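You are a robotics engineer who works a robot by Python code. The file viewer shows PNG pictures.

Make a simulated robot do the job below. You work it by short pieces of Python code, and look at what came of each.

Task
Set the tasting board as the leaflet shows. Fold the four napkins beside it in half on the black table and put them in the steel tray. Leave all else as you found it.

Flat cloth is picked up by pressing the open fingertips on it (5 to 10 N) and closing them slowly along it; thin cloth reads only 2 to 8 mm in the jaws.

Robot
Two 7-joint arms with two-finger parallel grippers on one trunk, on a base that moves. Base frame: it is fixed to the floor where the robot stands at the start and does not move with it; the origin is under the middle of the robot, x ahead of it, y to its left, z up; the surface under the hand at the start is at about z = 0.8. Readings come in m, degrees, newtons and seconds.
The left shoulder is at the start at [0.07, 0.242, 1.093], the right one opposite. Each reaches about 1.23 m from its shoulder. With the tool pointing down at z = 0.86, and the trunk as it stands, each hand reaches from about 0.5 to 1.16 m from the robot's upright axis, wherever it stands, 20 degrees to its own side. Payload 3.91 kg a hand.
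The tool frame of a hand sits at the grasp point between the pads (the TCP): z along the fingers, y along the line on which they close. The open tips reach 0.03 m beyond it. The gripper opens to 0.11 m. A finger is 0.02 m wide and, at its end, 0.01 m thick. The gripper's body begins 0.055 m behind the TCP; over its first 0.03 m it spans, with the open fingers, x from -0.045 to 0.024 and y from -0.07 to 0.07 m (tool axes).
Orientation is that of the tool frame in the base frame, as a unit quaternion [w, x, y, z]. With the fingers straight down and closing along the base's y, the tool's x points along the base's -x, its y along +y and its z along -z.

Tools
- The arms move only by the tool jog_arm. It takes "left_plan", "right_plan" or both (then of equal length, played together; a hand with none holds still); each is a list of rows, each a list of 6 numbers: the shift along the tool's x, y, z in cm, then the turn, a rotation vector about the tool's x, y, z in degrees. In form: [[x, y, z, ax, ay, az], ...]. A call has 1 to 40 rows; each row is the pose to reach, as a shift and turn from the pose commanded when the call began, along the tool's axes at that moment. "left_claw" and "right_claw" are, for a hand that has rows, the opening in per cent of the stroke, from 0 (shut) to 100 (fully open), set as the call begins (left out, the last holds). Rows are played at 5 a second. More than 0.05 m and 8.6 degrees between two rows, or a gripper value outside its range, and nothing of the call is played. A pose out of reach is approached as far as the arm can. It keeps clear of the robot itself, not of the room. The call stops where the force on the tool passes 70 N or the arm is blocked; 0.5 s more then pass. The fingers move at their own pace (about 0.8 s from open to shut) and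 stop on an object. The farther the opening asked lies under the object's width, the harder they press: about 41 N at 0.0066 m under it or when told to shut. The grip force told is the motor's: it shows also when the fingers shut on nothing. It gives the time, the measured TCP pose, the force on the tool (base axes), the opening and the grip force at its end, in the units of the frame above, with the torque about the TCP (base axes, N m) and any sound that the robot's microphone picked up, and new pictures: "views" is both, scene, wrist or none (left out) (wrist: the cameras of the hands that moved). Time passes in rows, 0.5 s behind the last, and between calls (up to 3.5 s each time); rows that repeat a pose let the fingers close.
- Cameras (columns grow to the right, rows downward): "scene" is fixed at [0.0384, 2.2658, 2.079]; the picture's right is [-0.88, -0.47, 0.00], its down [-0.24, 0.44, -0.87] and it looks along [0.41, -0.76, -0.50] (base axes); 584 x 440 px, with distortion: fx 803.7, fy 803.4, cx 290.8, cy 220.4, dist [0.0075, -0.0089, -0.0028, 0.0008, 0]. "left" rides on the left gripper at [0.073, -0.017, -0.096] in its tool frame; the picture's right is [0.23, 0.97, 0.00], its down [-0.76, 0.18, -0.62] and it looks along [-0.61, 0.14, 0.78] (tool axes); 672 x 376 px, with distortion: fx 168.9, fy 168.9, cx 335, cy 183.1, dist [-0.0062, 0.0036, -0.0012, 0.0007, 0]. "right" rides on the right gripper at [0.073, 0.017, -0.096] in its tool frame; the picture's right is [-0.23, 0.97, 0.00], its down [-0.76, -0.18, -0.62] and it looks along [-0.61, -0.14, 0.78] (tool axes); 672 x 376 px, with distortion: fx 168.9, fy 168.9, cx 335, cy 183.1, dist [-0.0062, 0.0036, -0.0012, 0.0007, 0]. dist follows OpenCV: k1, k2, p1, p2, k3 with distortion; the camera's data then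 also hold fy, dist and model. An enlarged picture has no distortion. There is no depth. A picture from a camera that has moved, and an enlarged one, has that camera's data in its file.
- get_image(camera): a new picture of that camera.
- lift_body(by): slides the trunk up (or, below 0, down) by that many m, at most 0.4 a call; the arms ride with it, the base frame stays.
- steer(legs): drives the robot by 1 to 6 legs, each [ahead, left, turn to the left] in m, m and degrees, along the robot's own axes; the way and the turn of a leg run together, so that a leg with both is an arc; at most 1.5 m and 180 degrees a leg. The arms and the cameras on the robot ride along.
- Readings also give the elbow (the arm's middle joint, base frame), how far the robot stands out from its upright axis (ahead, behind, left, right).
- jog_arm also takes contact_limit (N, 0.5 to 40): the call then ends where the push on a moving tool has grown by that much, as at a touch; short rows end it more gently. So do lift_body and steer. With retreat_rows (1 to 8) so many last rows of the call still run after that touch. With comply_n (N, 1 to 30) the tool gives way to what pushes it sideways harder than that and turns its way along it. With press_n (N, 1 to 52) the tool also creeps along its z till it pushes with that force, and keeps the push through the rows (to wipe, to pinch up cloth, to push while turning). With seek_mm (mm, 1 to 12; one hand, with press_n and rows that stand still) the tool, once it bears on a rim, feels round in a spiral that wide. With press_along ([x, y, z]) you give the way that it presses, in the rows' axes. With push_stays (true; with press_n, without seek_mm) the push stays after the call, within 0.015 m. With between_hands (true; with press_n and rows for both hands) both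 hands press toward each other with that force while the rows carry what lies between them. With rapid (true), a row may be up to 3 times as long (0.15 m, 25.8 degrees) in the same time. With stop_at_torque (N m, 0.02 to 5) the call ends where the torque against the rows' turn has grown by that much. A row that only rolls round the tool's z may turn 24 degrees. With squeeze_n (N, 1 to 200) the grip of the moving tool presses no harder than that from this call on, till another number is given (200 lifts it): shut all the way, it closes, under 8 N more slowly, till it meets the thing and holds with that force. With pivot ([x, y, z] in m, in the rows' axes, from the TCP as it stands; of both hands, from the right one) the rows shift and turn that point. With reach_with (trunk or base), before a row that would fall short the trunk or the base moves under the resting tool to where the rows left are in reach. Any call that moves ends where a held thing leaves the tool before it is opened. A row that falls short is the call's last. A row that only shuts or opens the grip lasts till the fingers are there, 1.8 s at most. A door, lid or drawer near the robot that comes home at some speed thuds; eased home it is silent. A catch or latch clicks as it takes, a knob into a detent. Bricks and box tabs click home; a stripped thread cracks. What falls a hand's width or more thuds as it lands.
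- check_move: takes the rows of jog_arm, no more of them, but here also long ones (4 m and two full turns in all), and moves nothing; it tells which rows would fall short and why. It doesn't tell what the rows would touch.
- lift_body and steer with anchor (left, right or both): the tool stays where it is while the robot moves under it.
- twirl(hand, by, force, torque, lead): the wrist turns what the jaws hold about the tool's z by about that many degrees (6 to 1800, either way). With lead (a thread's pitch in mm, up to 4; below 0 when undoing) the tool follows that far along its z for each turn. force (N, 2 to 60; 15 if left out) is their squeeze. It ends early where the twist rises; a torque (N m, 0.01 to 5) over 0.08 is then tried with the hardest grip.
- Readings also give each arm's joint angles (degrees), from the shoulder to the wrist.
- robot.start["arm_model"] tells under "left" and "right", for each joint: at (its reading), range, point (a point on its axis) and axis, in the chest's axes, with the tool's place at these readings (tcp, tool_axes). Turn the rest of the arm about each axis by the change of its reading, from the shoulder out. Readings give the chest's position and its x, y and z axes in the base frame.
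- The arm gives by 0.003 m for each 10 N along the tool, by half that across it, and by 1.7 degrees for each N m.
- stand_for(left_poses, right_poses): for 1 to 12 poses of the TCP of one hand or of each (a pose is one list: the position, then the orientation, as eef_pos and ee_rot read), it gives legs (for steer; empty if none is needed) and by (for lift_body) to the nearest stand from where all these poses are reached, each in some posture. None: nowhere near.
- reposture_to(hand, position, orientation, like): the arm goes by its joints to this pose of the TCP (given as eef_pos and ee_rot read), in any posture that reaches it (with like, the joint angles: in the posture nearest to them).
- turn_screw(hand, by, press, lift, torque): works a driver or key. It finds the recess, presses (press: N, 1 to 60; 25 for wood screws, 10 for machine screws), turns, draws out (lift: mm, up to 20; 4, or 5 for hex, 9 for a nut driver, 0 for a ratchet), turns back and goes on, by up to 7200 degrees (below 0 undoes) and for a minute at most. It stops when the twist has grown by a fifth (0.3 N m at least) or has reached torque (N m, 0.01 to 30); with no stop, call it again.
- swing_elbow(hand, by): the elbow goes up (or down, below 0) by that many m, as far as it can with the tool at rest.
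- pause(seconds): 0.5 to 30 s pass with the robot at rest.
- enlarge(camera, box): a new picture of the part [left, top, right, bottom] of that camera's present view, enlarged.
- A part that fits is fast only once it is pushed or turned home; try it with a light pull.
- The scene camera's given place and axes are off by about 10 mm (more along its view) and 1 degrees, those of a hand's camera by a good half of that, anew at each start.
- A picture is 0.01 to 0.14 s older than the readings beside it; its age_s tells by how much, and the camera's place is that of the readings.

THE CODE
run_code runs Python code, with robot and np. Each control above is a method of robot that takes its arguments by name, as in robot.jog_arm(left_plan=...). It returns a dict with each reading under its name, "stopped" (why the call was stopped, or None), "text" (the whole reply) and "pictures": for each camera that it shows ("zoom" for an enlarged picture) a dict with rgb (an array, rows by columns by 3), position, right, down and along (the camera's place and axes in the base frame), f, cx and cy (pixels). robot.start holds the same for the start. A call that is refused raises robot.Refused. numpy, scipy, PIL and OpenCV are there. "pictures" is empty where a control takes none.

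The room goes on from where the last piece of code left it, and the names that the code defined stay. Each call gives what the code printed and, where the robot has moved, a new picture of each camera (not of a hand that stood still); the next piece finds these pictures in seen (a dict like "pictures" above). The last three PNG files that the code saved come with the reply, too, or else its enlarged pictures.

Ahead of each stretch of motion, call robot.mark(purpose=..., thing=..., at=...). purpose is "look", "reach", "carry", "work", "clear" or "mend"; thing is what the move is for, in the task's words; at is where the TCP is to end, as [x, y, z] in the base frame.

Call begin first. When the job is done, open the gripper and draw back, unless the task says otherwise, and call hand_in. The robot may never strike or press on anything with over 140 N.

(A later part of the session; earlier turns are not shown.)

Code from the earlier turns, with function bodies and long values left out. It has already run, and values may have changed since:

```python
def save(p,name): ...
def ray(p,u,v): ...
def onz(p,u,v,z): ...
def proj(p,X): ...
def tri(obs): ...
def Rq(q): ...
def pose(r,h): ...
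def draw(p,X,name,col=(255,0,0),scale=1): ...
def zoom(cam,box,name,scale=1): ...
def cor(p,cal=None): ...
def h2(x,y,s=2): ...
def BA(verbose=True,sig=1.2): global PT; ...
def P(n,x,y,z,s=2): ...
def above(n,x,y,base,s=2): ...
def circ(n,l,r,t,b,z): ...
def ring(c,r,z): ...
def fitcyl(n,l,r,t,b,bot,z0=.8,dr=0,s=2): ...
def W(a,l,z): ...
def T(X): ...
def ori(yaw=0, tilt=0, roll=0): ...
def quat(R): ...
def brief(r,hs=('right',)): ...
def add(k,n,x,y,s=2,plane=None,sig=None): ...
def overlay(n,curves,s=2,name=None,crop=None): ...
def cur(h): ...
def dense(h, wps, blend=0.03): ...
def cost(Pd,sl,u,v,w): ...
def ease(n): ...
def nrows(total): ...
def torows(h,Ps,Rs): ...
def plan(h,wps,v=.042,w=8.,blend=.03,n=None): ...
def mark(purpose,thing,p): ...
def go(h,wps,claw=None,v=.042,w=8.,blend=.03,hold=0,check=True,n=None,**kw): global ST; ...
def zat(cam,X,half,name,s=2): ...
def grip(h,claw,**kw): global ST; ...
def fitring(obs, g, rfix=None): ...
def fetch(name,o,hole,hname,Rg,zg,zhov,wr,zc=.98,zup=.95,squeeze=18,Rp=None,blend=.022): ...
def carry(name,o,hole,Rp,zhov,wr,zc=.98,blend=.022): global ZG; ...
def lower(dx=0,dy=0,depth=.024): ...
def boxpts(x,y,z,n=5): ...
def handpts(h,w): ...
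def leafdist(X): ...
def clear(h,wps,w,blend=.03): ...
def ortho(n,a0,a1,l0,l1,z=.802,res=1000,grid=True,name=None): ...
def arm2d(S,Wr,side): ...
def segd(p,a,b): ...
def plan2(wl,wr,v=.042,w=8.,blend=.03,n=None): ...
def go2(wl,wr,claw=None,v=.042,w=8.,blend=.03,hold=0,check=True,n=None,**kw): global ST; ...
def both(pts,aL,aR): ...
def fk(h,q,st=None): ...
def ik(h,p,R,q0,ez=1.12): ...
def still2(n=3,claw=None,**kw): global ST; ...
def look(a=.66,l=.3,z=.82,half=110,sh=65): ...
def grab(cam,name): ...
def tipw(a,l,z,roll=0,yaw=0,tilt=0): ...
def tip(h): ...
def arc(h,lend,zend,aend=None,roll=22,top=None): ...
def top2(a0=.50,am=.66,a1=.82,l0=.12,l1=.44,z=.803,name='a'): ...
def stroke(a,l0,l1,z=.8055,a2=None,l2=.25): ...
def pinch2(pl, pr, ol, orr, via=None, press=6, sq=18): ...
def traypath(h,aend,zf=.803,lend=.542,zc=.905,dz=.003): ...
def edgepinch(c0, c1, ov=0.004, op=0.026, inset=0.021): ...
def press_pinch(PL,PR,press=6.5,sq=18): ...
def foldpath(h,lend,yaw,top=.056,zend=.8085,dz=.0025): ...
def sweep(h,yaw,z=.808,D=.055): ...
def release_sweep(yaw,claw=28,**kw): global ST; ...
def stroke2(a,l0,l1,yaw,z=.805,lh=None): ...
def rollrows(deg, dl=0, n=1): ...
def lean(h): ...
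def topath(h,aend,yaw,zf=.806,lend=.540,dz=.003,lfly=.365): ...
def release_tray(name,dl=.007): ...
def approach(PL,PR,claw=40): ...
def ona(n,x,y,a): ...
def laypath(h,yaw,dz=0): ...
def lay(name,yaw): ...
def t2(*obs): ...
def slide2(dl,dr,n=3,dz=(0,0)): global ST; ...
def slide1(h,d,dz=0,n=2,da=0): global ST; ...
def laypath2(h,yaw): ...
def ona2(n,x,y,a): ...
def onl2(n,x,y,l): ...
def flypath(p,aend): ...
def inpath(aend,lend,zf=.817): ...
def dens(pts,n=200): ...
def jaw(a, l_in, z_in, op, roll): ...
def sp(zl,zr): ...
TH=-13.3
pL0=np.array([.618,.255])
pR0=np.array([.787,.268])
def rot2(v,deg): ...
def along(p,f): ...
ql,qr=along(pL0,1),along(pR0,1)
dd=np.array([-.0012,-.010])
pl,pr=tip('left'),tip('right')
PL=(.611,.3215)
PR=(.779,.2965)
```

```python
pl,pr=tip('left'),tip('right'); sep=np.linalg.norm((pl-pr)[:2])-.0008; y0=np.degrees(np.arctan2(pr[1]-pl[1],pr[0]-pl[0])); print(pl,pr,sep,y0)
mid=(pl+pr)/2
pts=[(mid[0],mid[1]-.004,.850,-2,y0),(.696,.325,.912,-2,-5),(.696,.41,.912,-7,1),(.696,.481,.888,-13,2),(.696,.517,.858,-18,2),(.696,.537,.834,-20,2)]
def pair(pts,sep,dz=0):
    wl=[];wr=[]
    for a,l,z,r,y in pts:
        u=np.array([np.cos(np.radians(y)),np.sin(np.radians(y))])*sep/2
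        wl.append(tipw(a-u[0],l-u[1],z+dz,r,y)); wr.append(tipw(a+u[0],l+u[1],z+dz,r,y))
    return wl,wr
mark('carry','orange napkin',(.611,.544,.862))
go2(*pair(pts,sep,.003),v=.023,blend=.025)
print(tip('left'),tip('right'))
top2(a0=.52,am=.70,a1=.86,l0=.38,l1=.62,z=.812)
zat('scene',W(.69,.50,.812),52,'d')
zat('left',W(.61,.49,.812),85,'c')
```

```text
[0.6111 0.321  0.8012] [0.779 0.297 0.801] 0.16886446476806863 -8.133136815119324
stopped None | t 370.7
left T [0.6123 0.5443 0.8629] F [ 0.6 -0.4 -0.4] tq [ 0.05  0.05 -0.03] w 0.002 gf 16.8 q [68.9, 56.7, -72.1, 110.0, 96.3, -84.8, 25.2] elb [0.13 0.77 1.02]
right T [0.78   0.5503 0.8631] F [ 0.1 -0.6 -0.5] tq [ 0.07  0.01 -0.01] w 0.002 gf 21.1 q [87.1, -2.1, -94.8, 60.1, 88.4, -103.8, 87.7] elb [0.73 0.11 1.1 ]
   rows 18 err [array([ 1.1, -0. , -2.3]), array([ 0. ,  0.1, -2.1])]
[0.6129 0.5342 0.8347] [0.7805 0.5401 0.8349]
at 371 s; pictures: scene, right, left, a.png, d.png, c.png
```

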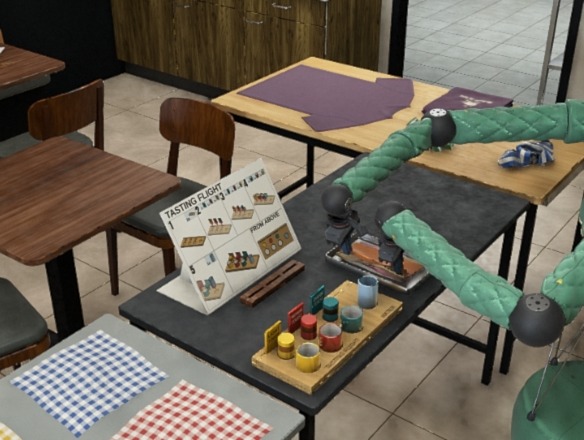

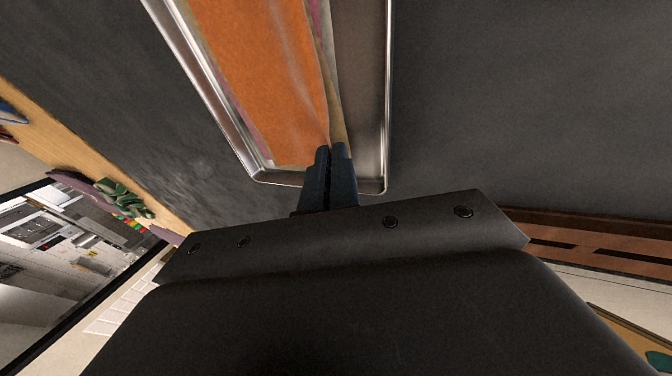

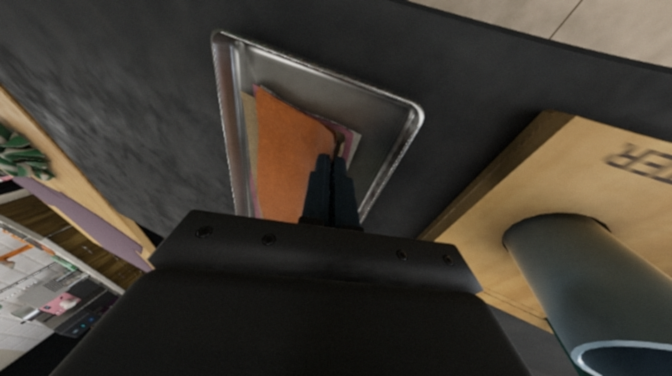

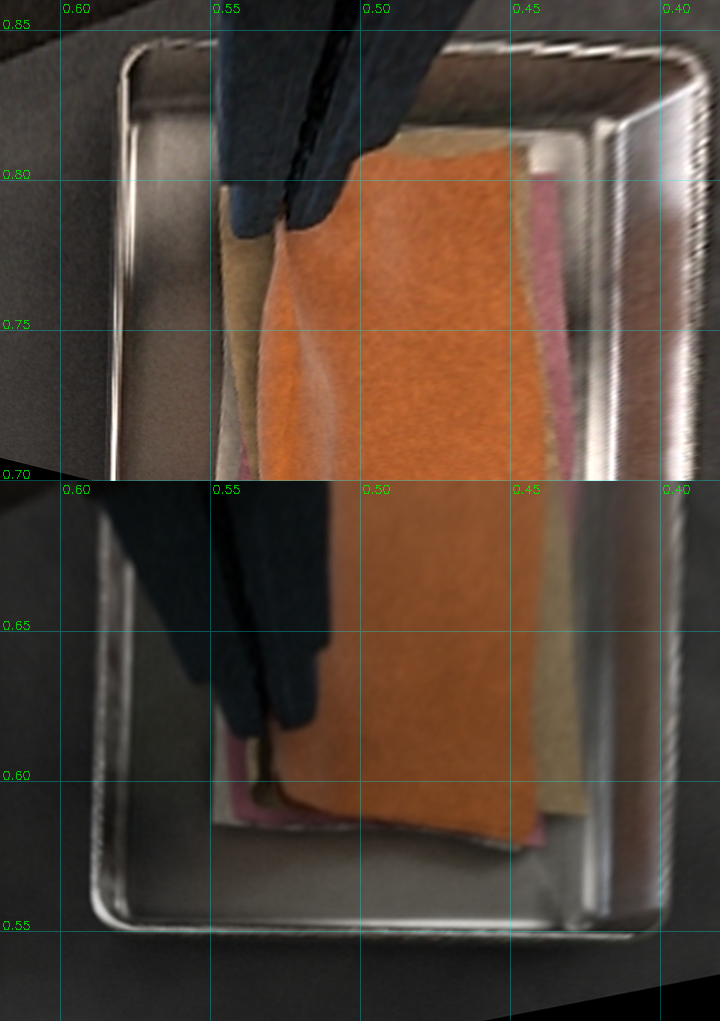

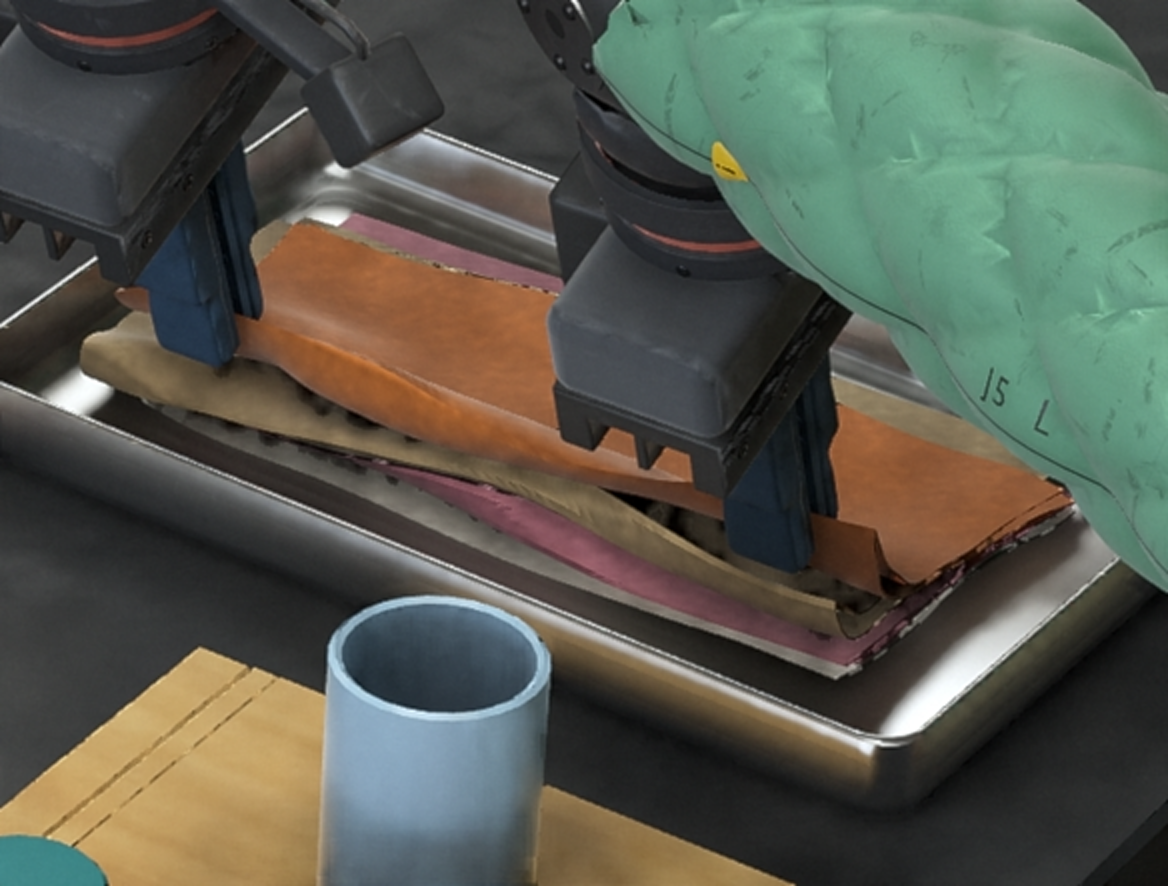

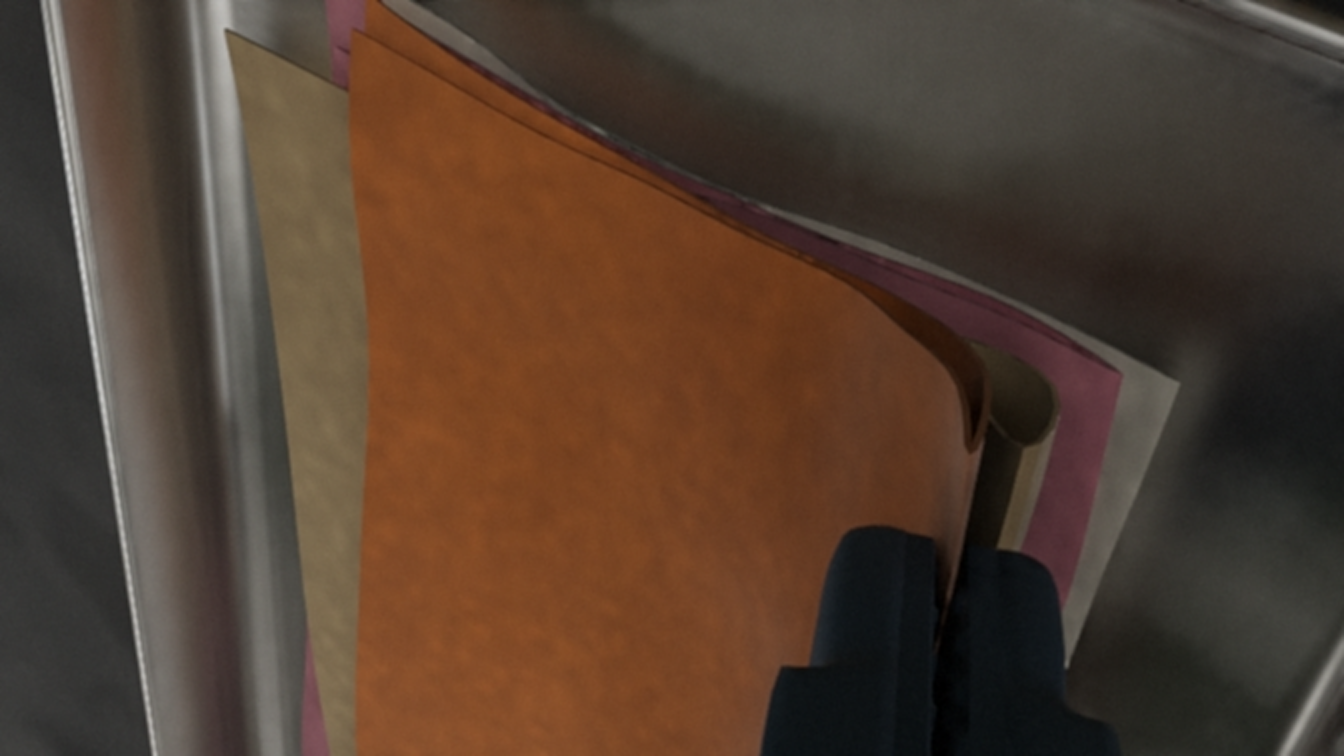

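```python
pl,pr=tip('left'),tip('right')
mark('clear','orange napkin',(pl[0],.545,.91))
go2([tipw(pl[0],pl[1]+.004,pl[2]+.005,-20,2),tipw(pl[0],pl[1]+.002,.88,-10,0)],[tipw(pr[0],pr[1]+.004,pr[2]+.005,-20,2),tipw(pr[0],pr[1]+.002,.88,-10,0)],claw=24,v=.018,blend=.01,n=5)
top2(a0=.52,am=.70,a1=.86,l0=.38,l1=.62,z=.814)
zat('scene',W(.69,.50,.812),52,'d')
zat('left',W(.61,.49,.812),75,'c')
```

```text
stopped None | t 372.4
left T [0.6127 0.5418 0.9092] F [ 0.9 -0.3 -0.2] tq [ 0.04  0.09 -0.02] w 0.026 gf 0.1 q [74.9, 55.4, -73.7, 112.6, 92.0, -91.9, 28.8] elb [0.15 0.77 1.05]
right T [0.7809 0.5471 0.9091] F [ 0.2 -0.4 -0.1] tq [ 0.05  0.   -0.01] w 0.026 gf 0.1 q [89.0, 2.5, -91.1, 67.1, 89.6, -98.3, 92.0] elb [0.75 0.07 1.12]
   rows 5 err [array([-0.2,  0.4, -0.3]), array([ 0.4, -0.3, -0.4])]
at 372 s; pictures: scene, right, left, a.png, d.png, c.png
```

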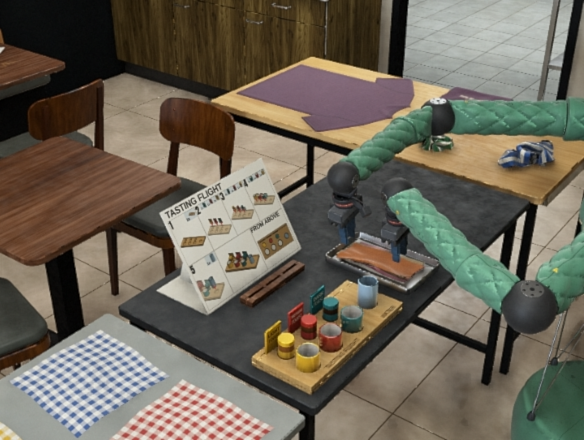

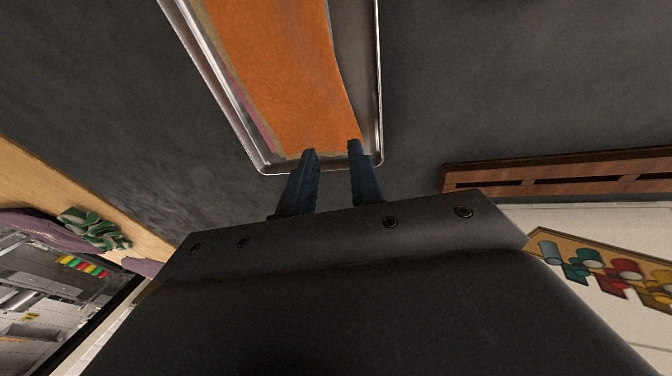

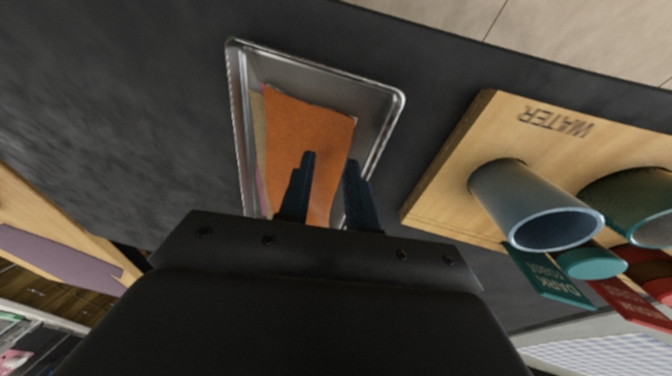

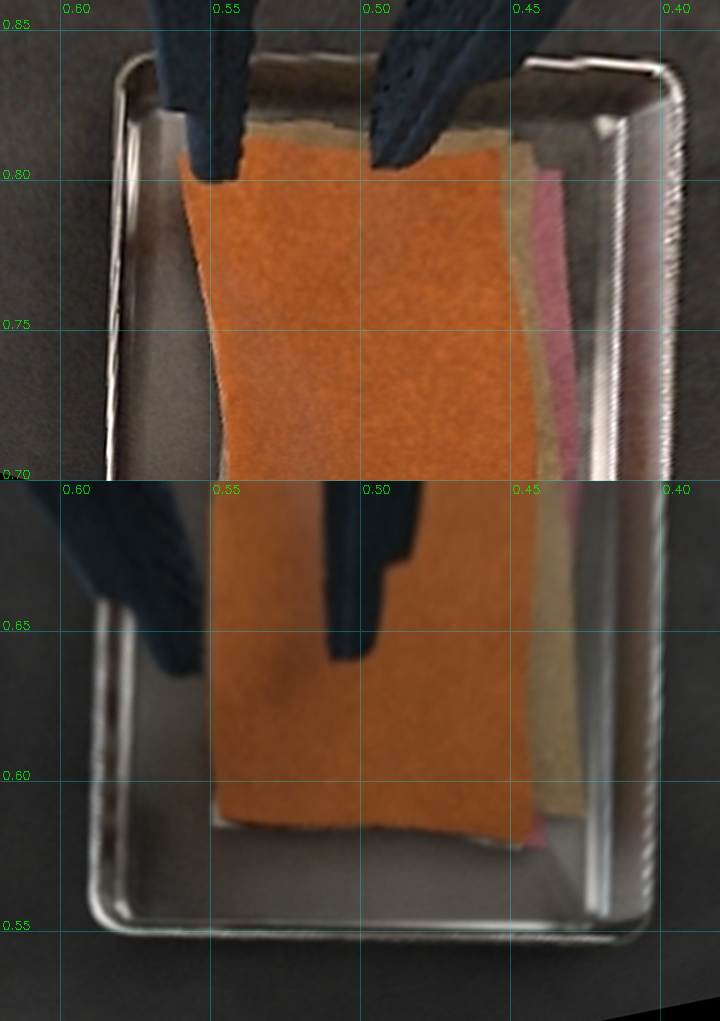

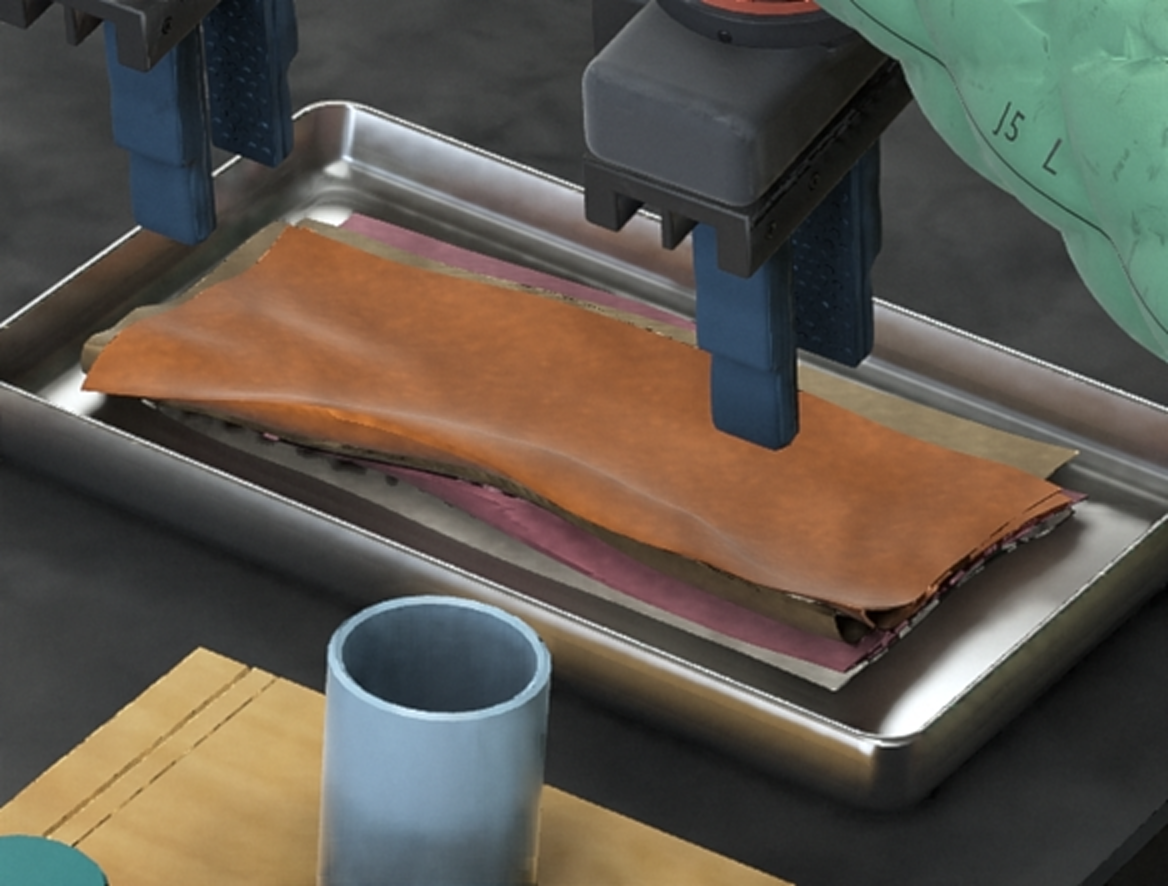

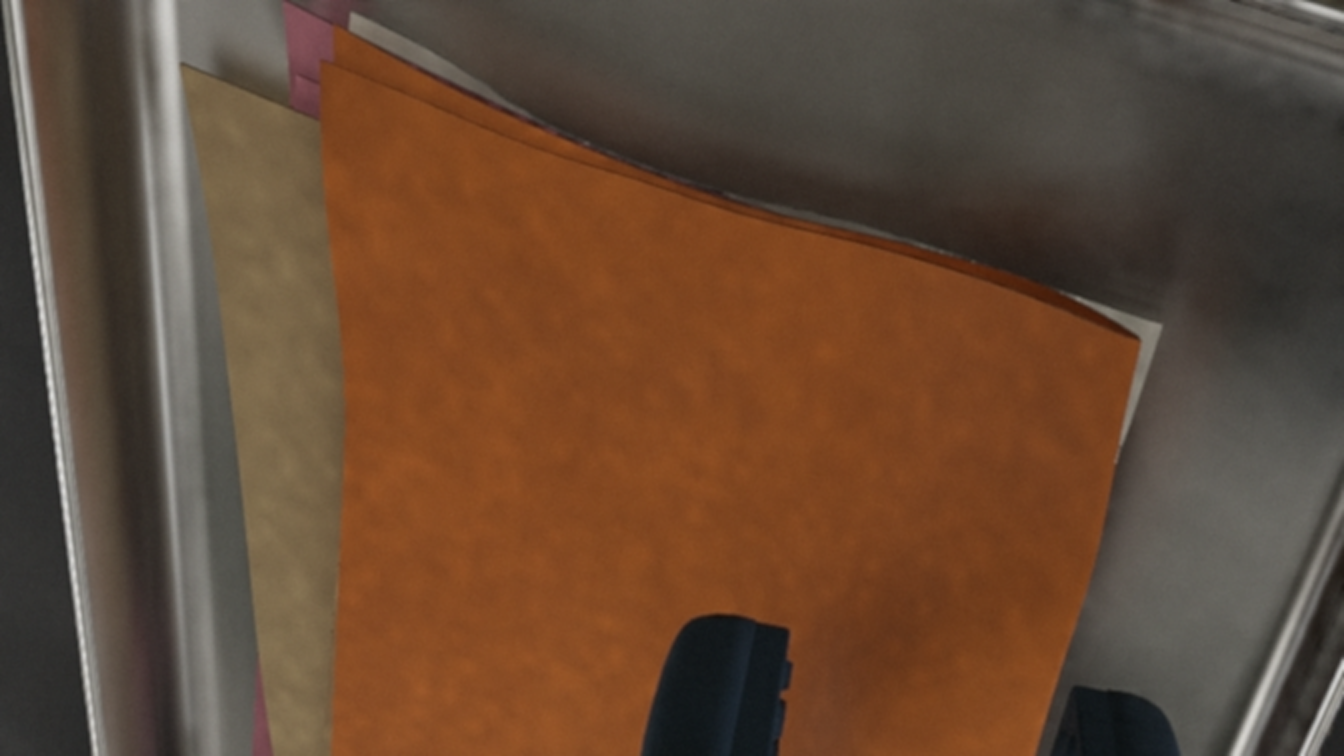

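```python
mark('clear','napkins',(.52,.36,1.03))
go2([tipw(.60,.51,.94,-4),tipw(.52,.36,1.0,0)],[tipw(.775,.50,.94,-4),tipw(.70,.16,1.0,0)],claw=100,v=.04,blend=.04)
zat('scene',W(.69,.50,.812),52,'d')
zat('scene',W(.61,.87,.84),85,'e')
zat('scene',W(1.0,.80,.92),85,'f')
```

```text
stopped None | t 376.0
left T [0.5201 0.3585 1.03  ] F [ 0.7 -0.4 -0.4] tq [0.06 0.05 0.  ] w 0.11 gf 0.0 q [84.3, 47.4, -72.3, 134.0, 96.2, -102.3, 59.4] elb [0.23 0.75 1.11]
right T [0.6995 0.1585 1.0294] F [ 0.1  0.2 -0.1] tq [-0.03  0.01  0.  ] w 0.11 gf 0.0 q [90.7, 46.1, -80.4, 125.6, 95.8, -97.8, 107.4] elb [ 0.8  -0.33  1.15]
   rows 13 err [array([ 0.1, -1.5,  0. ]), array([-0.5, -1.5, -0.6])]
at 376 s; pictures: scene, right, left, d.png, e.png, f.png
```

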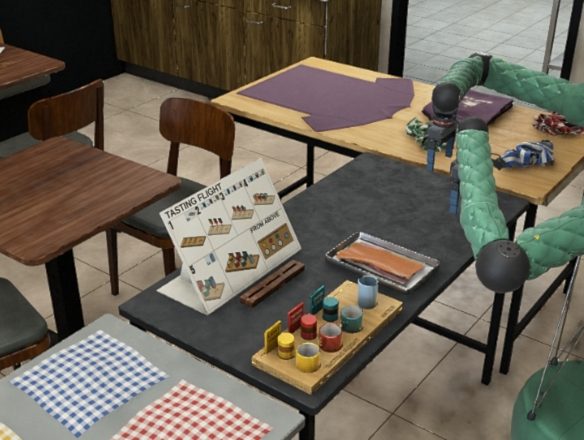

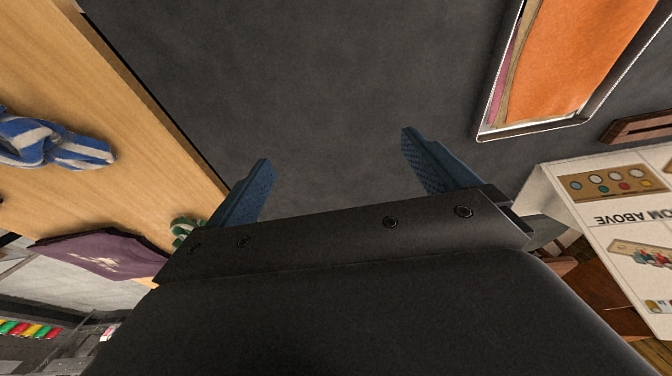

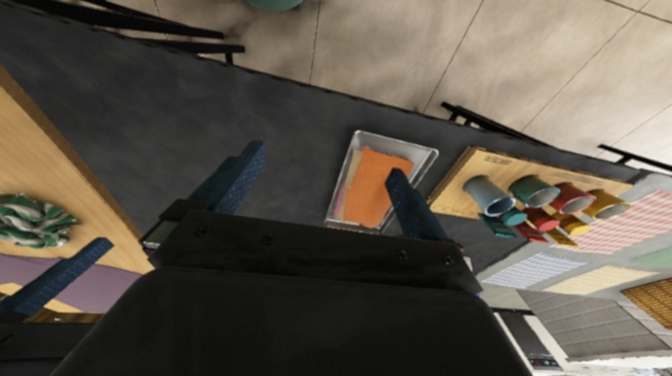

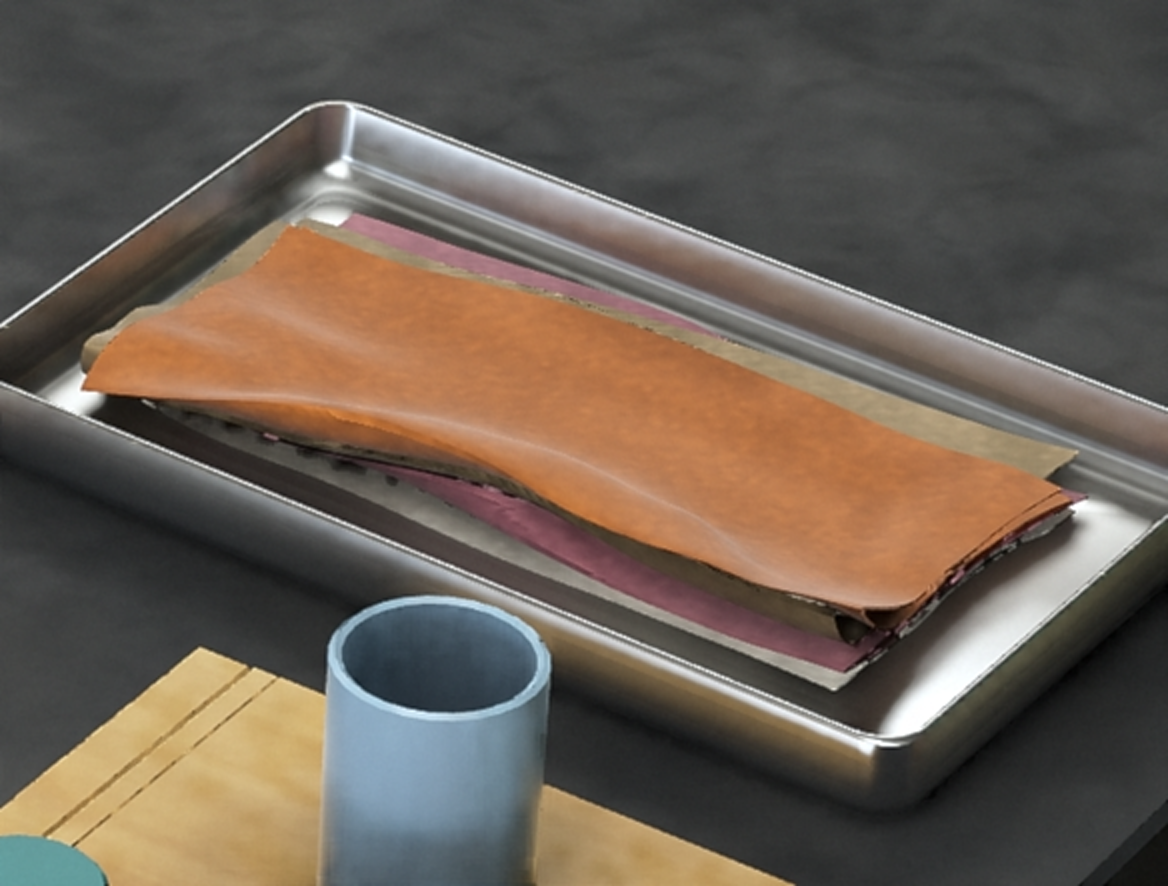

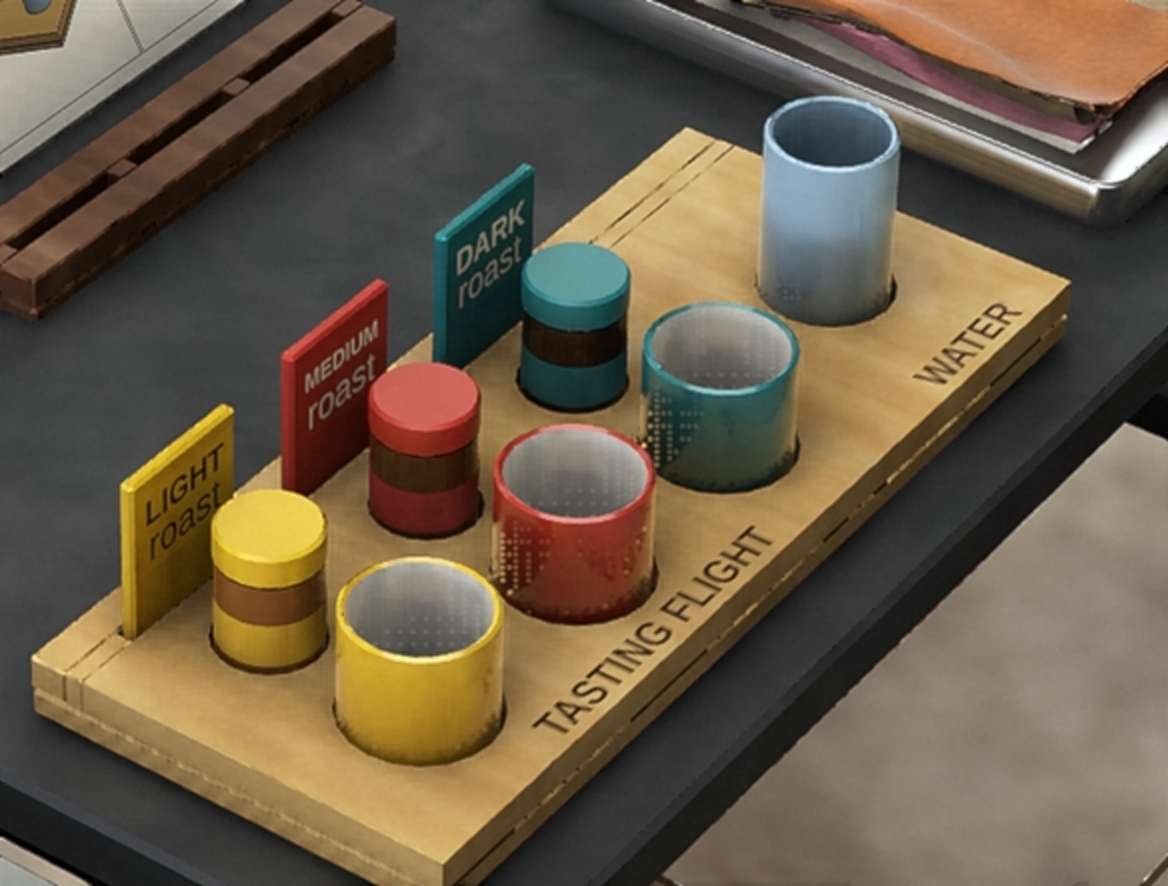

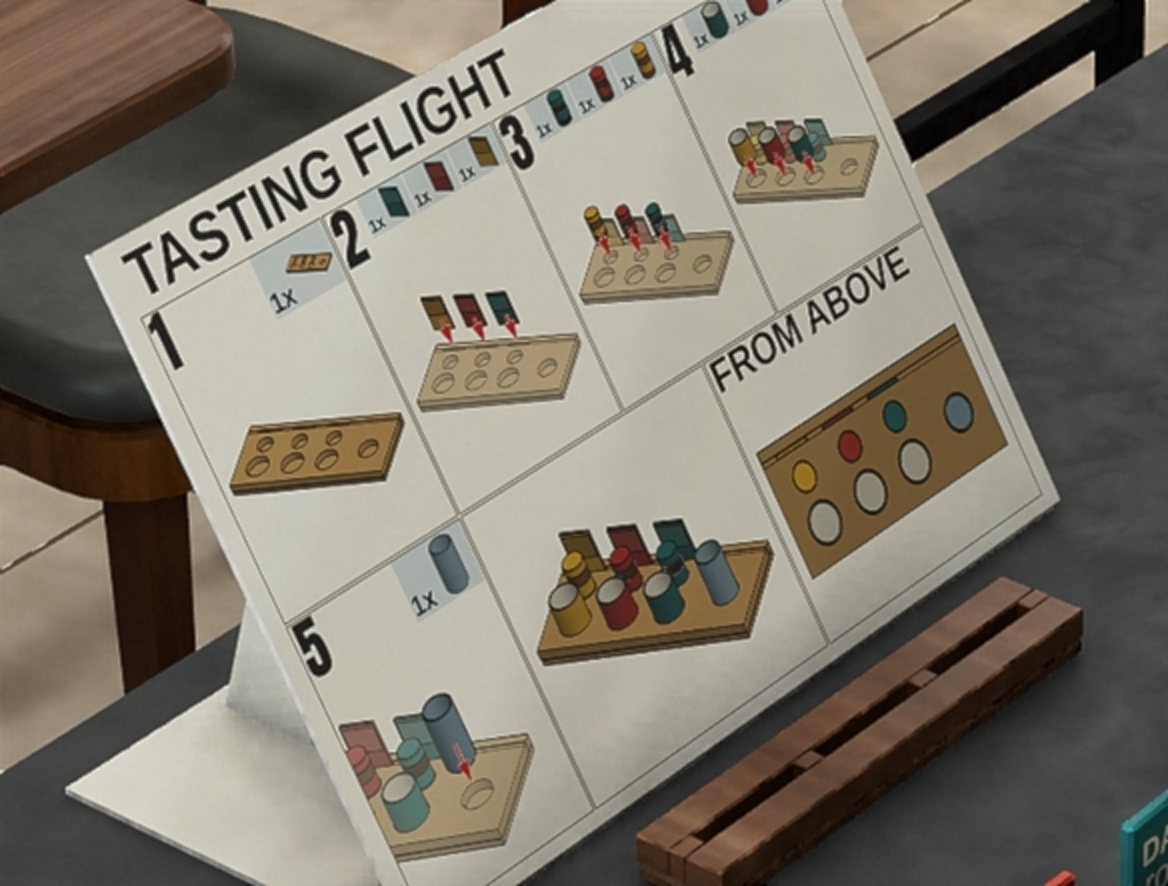

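Request:
hand_in()

```text
Handed in.
```

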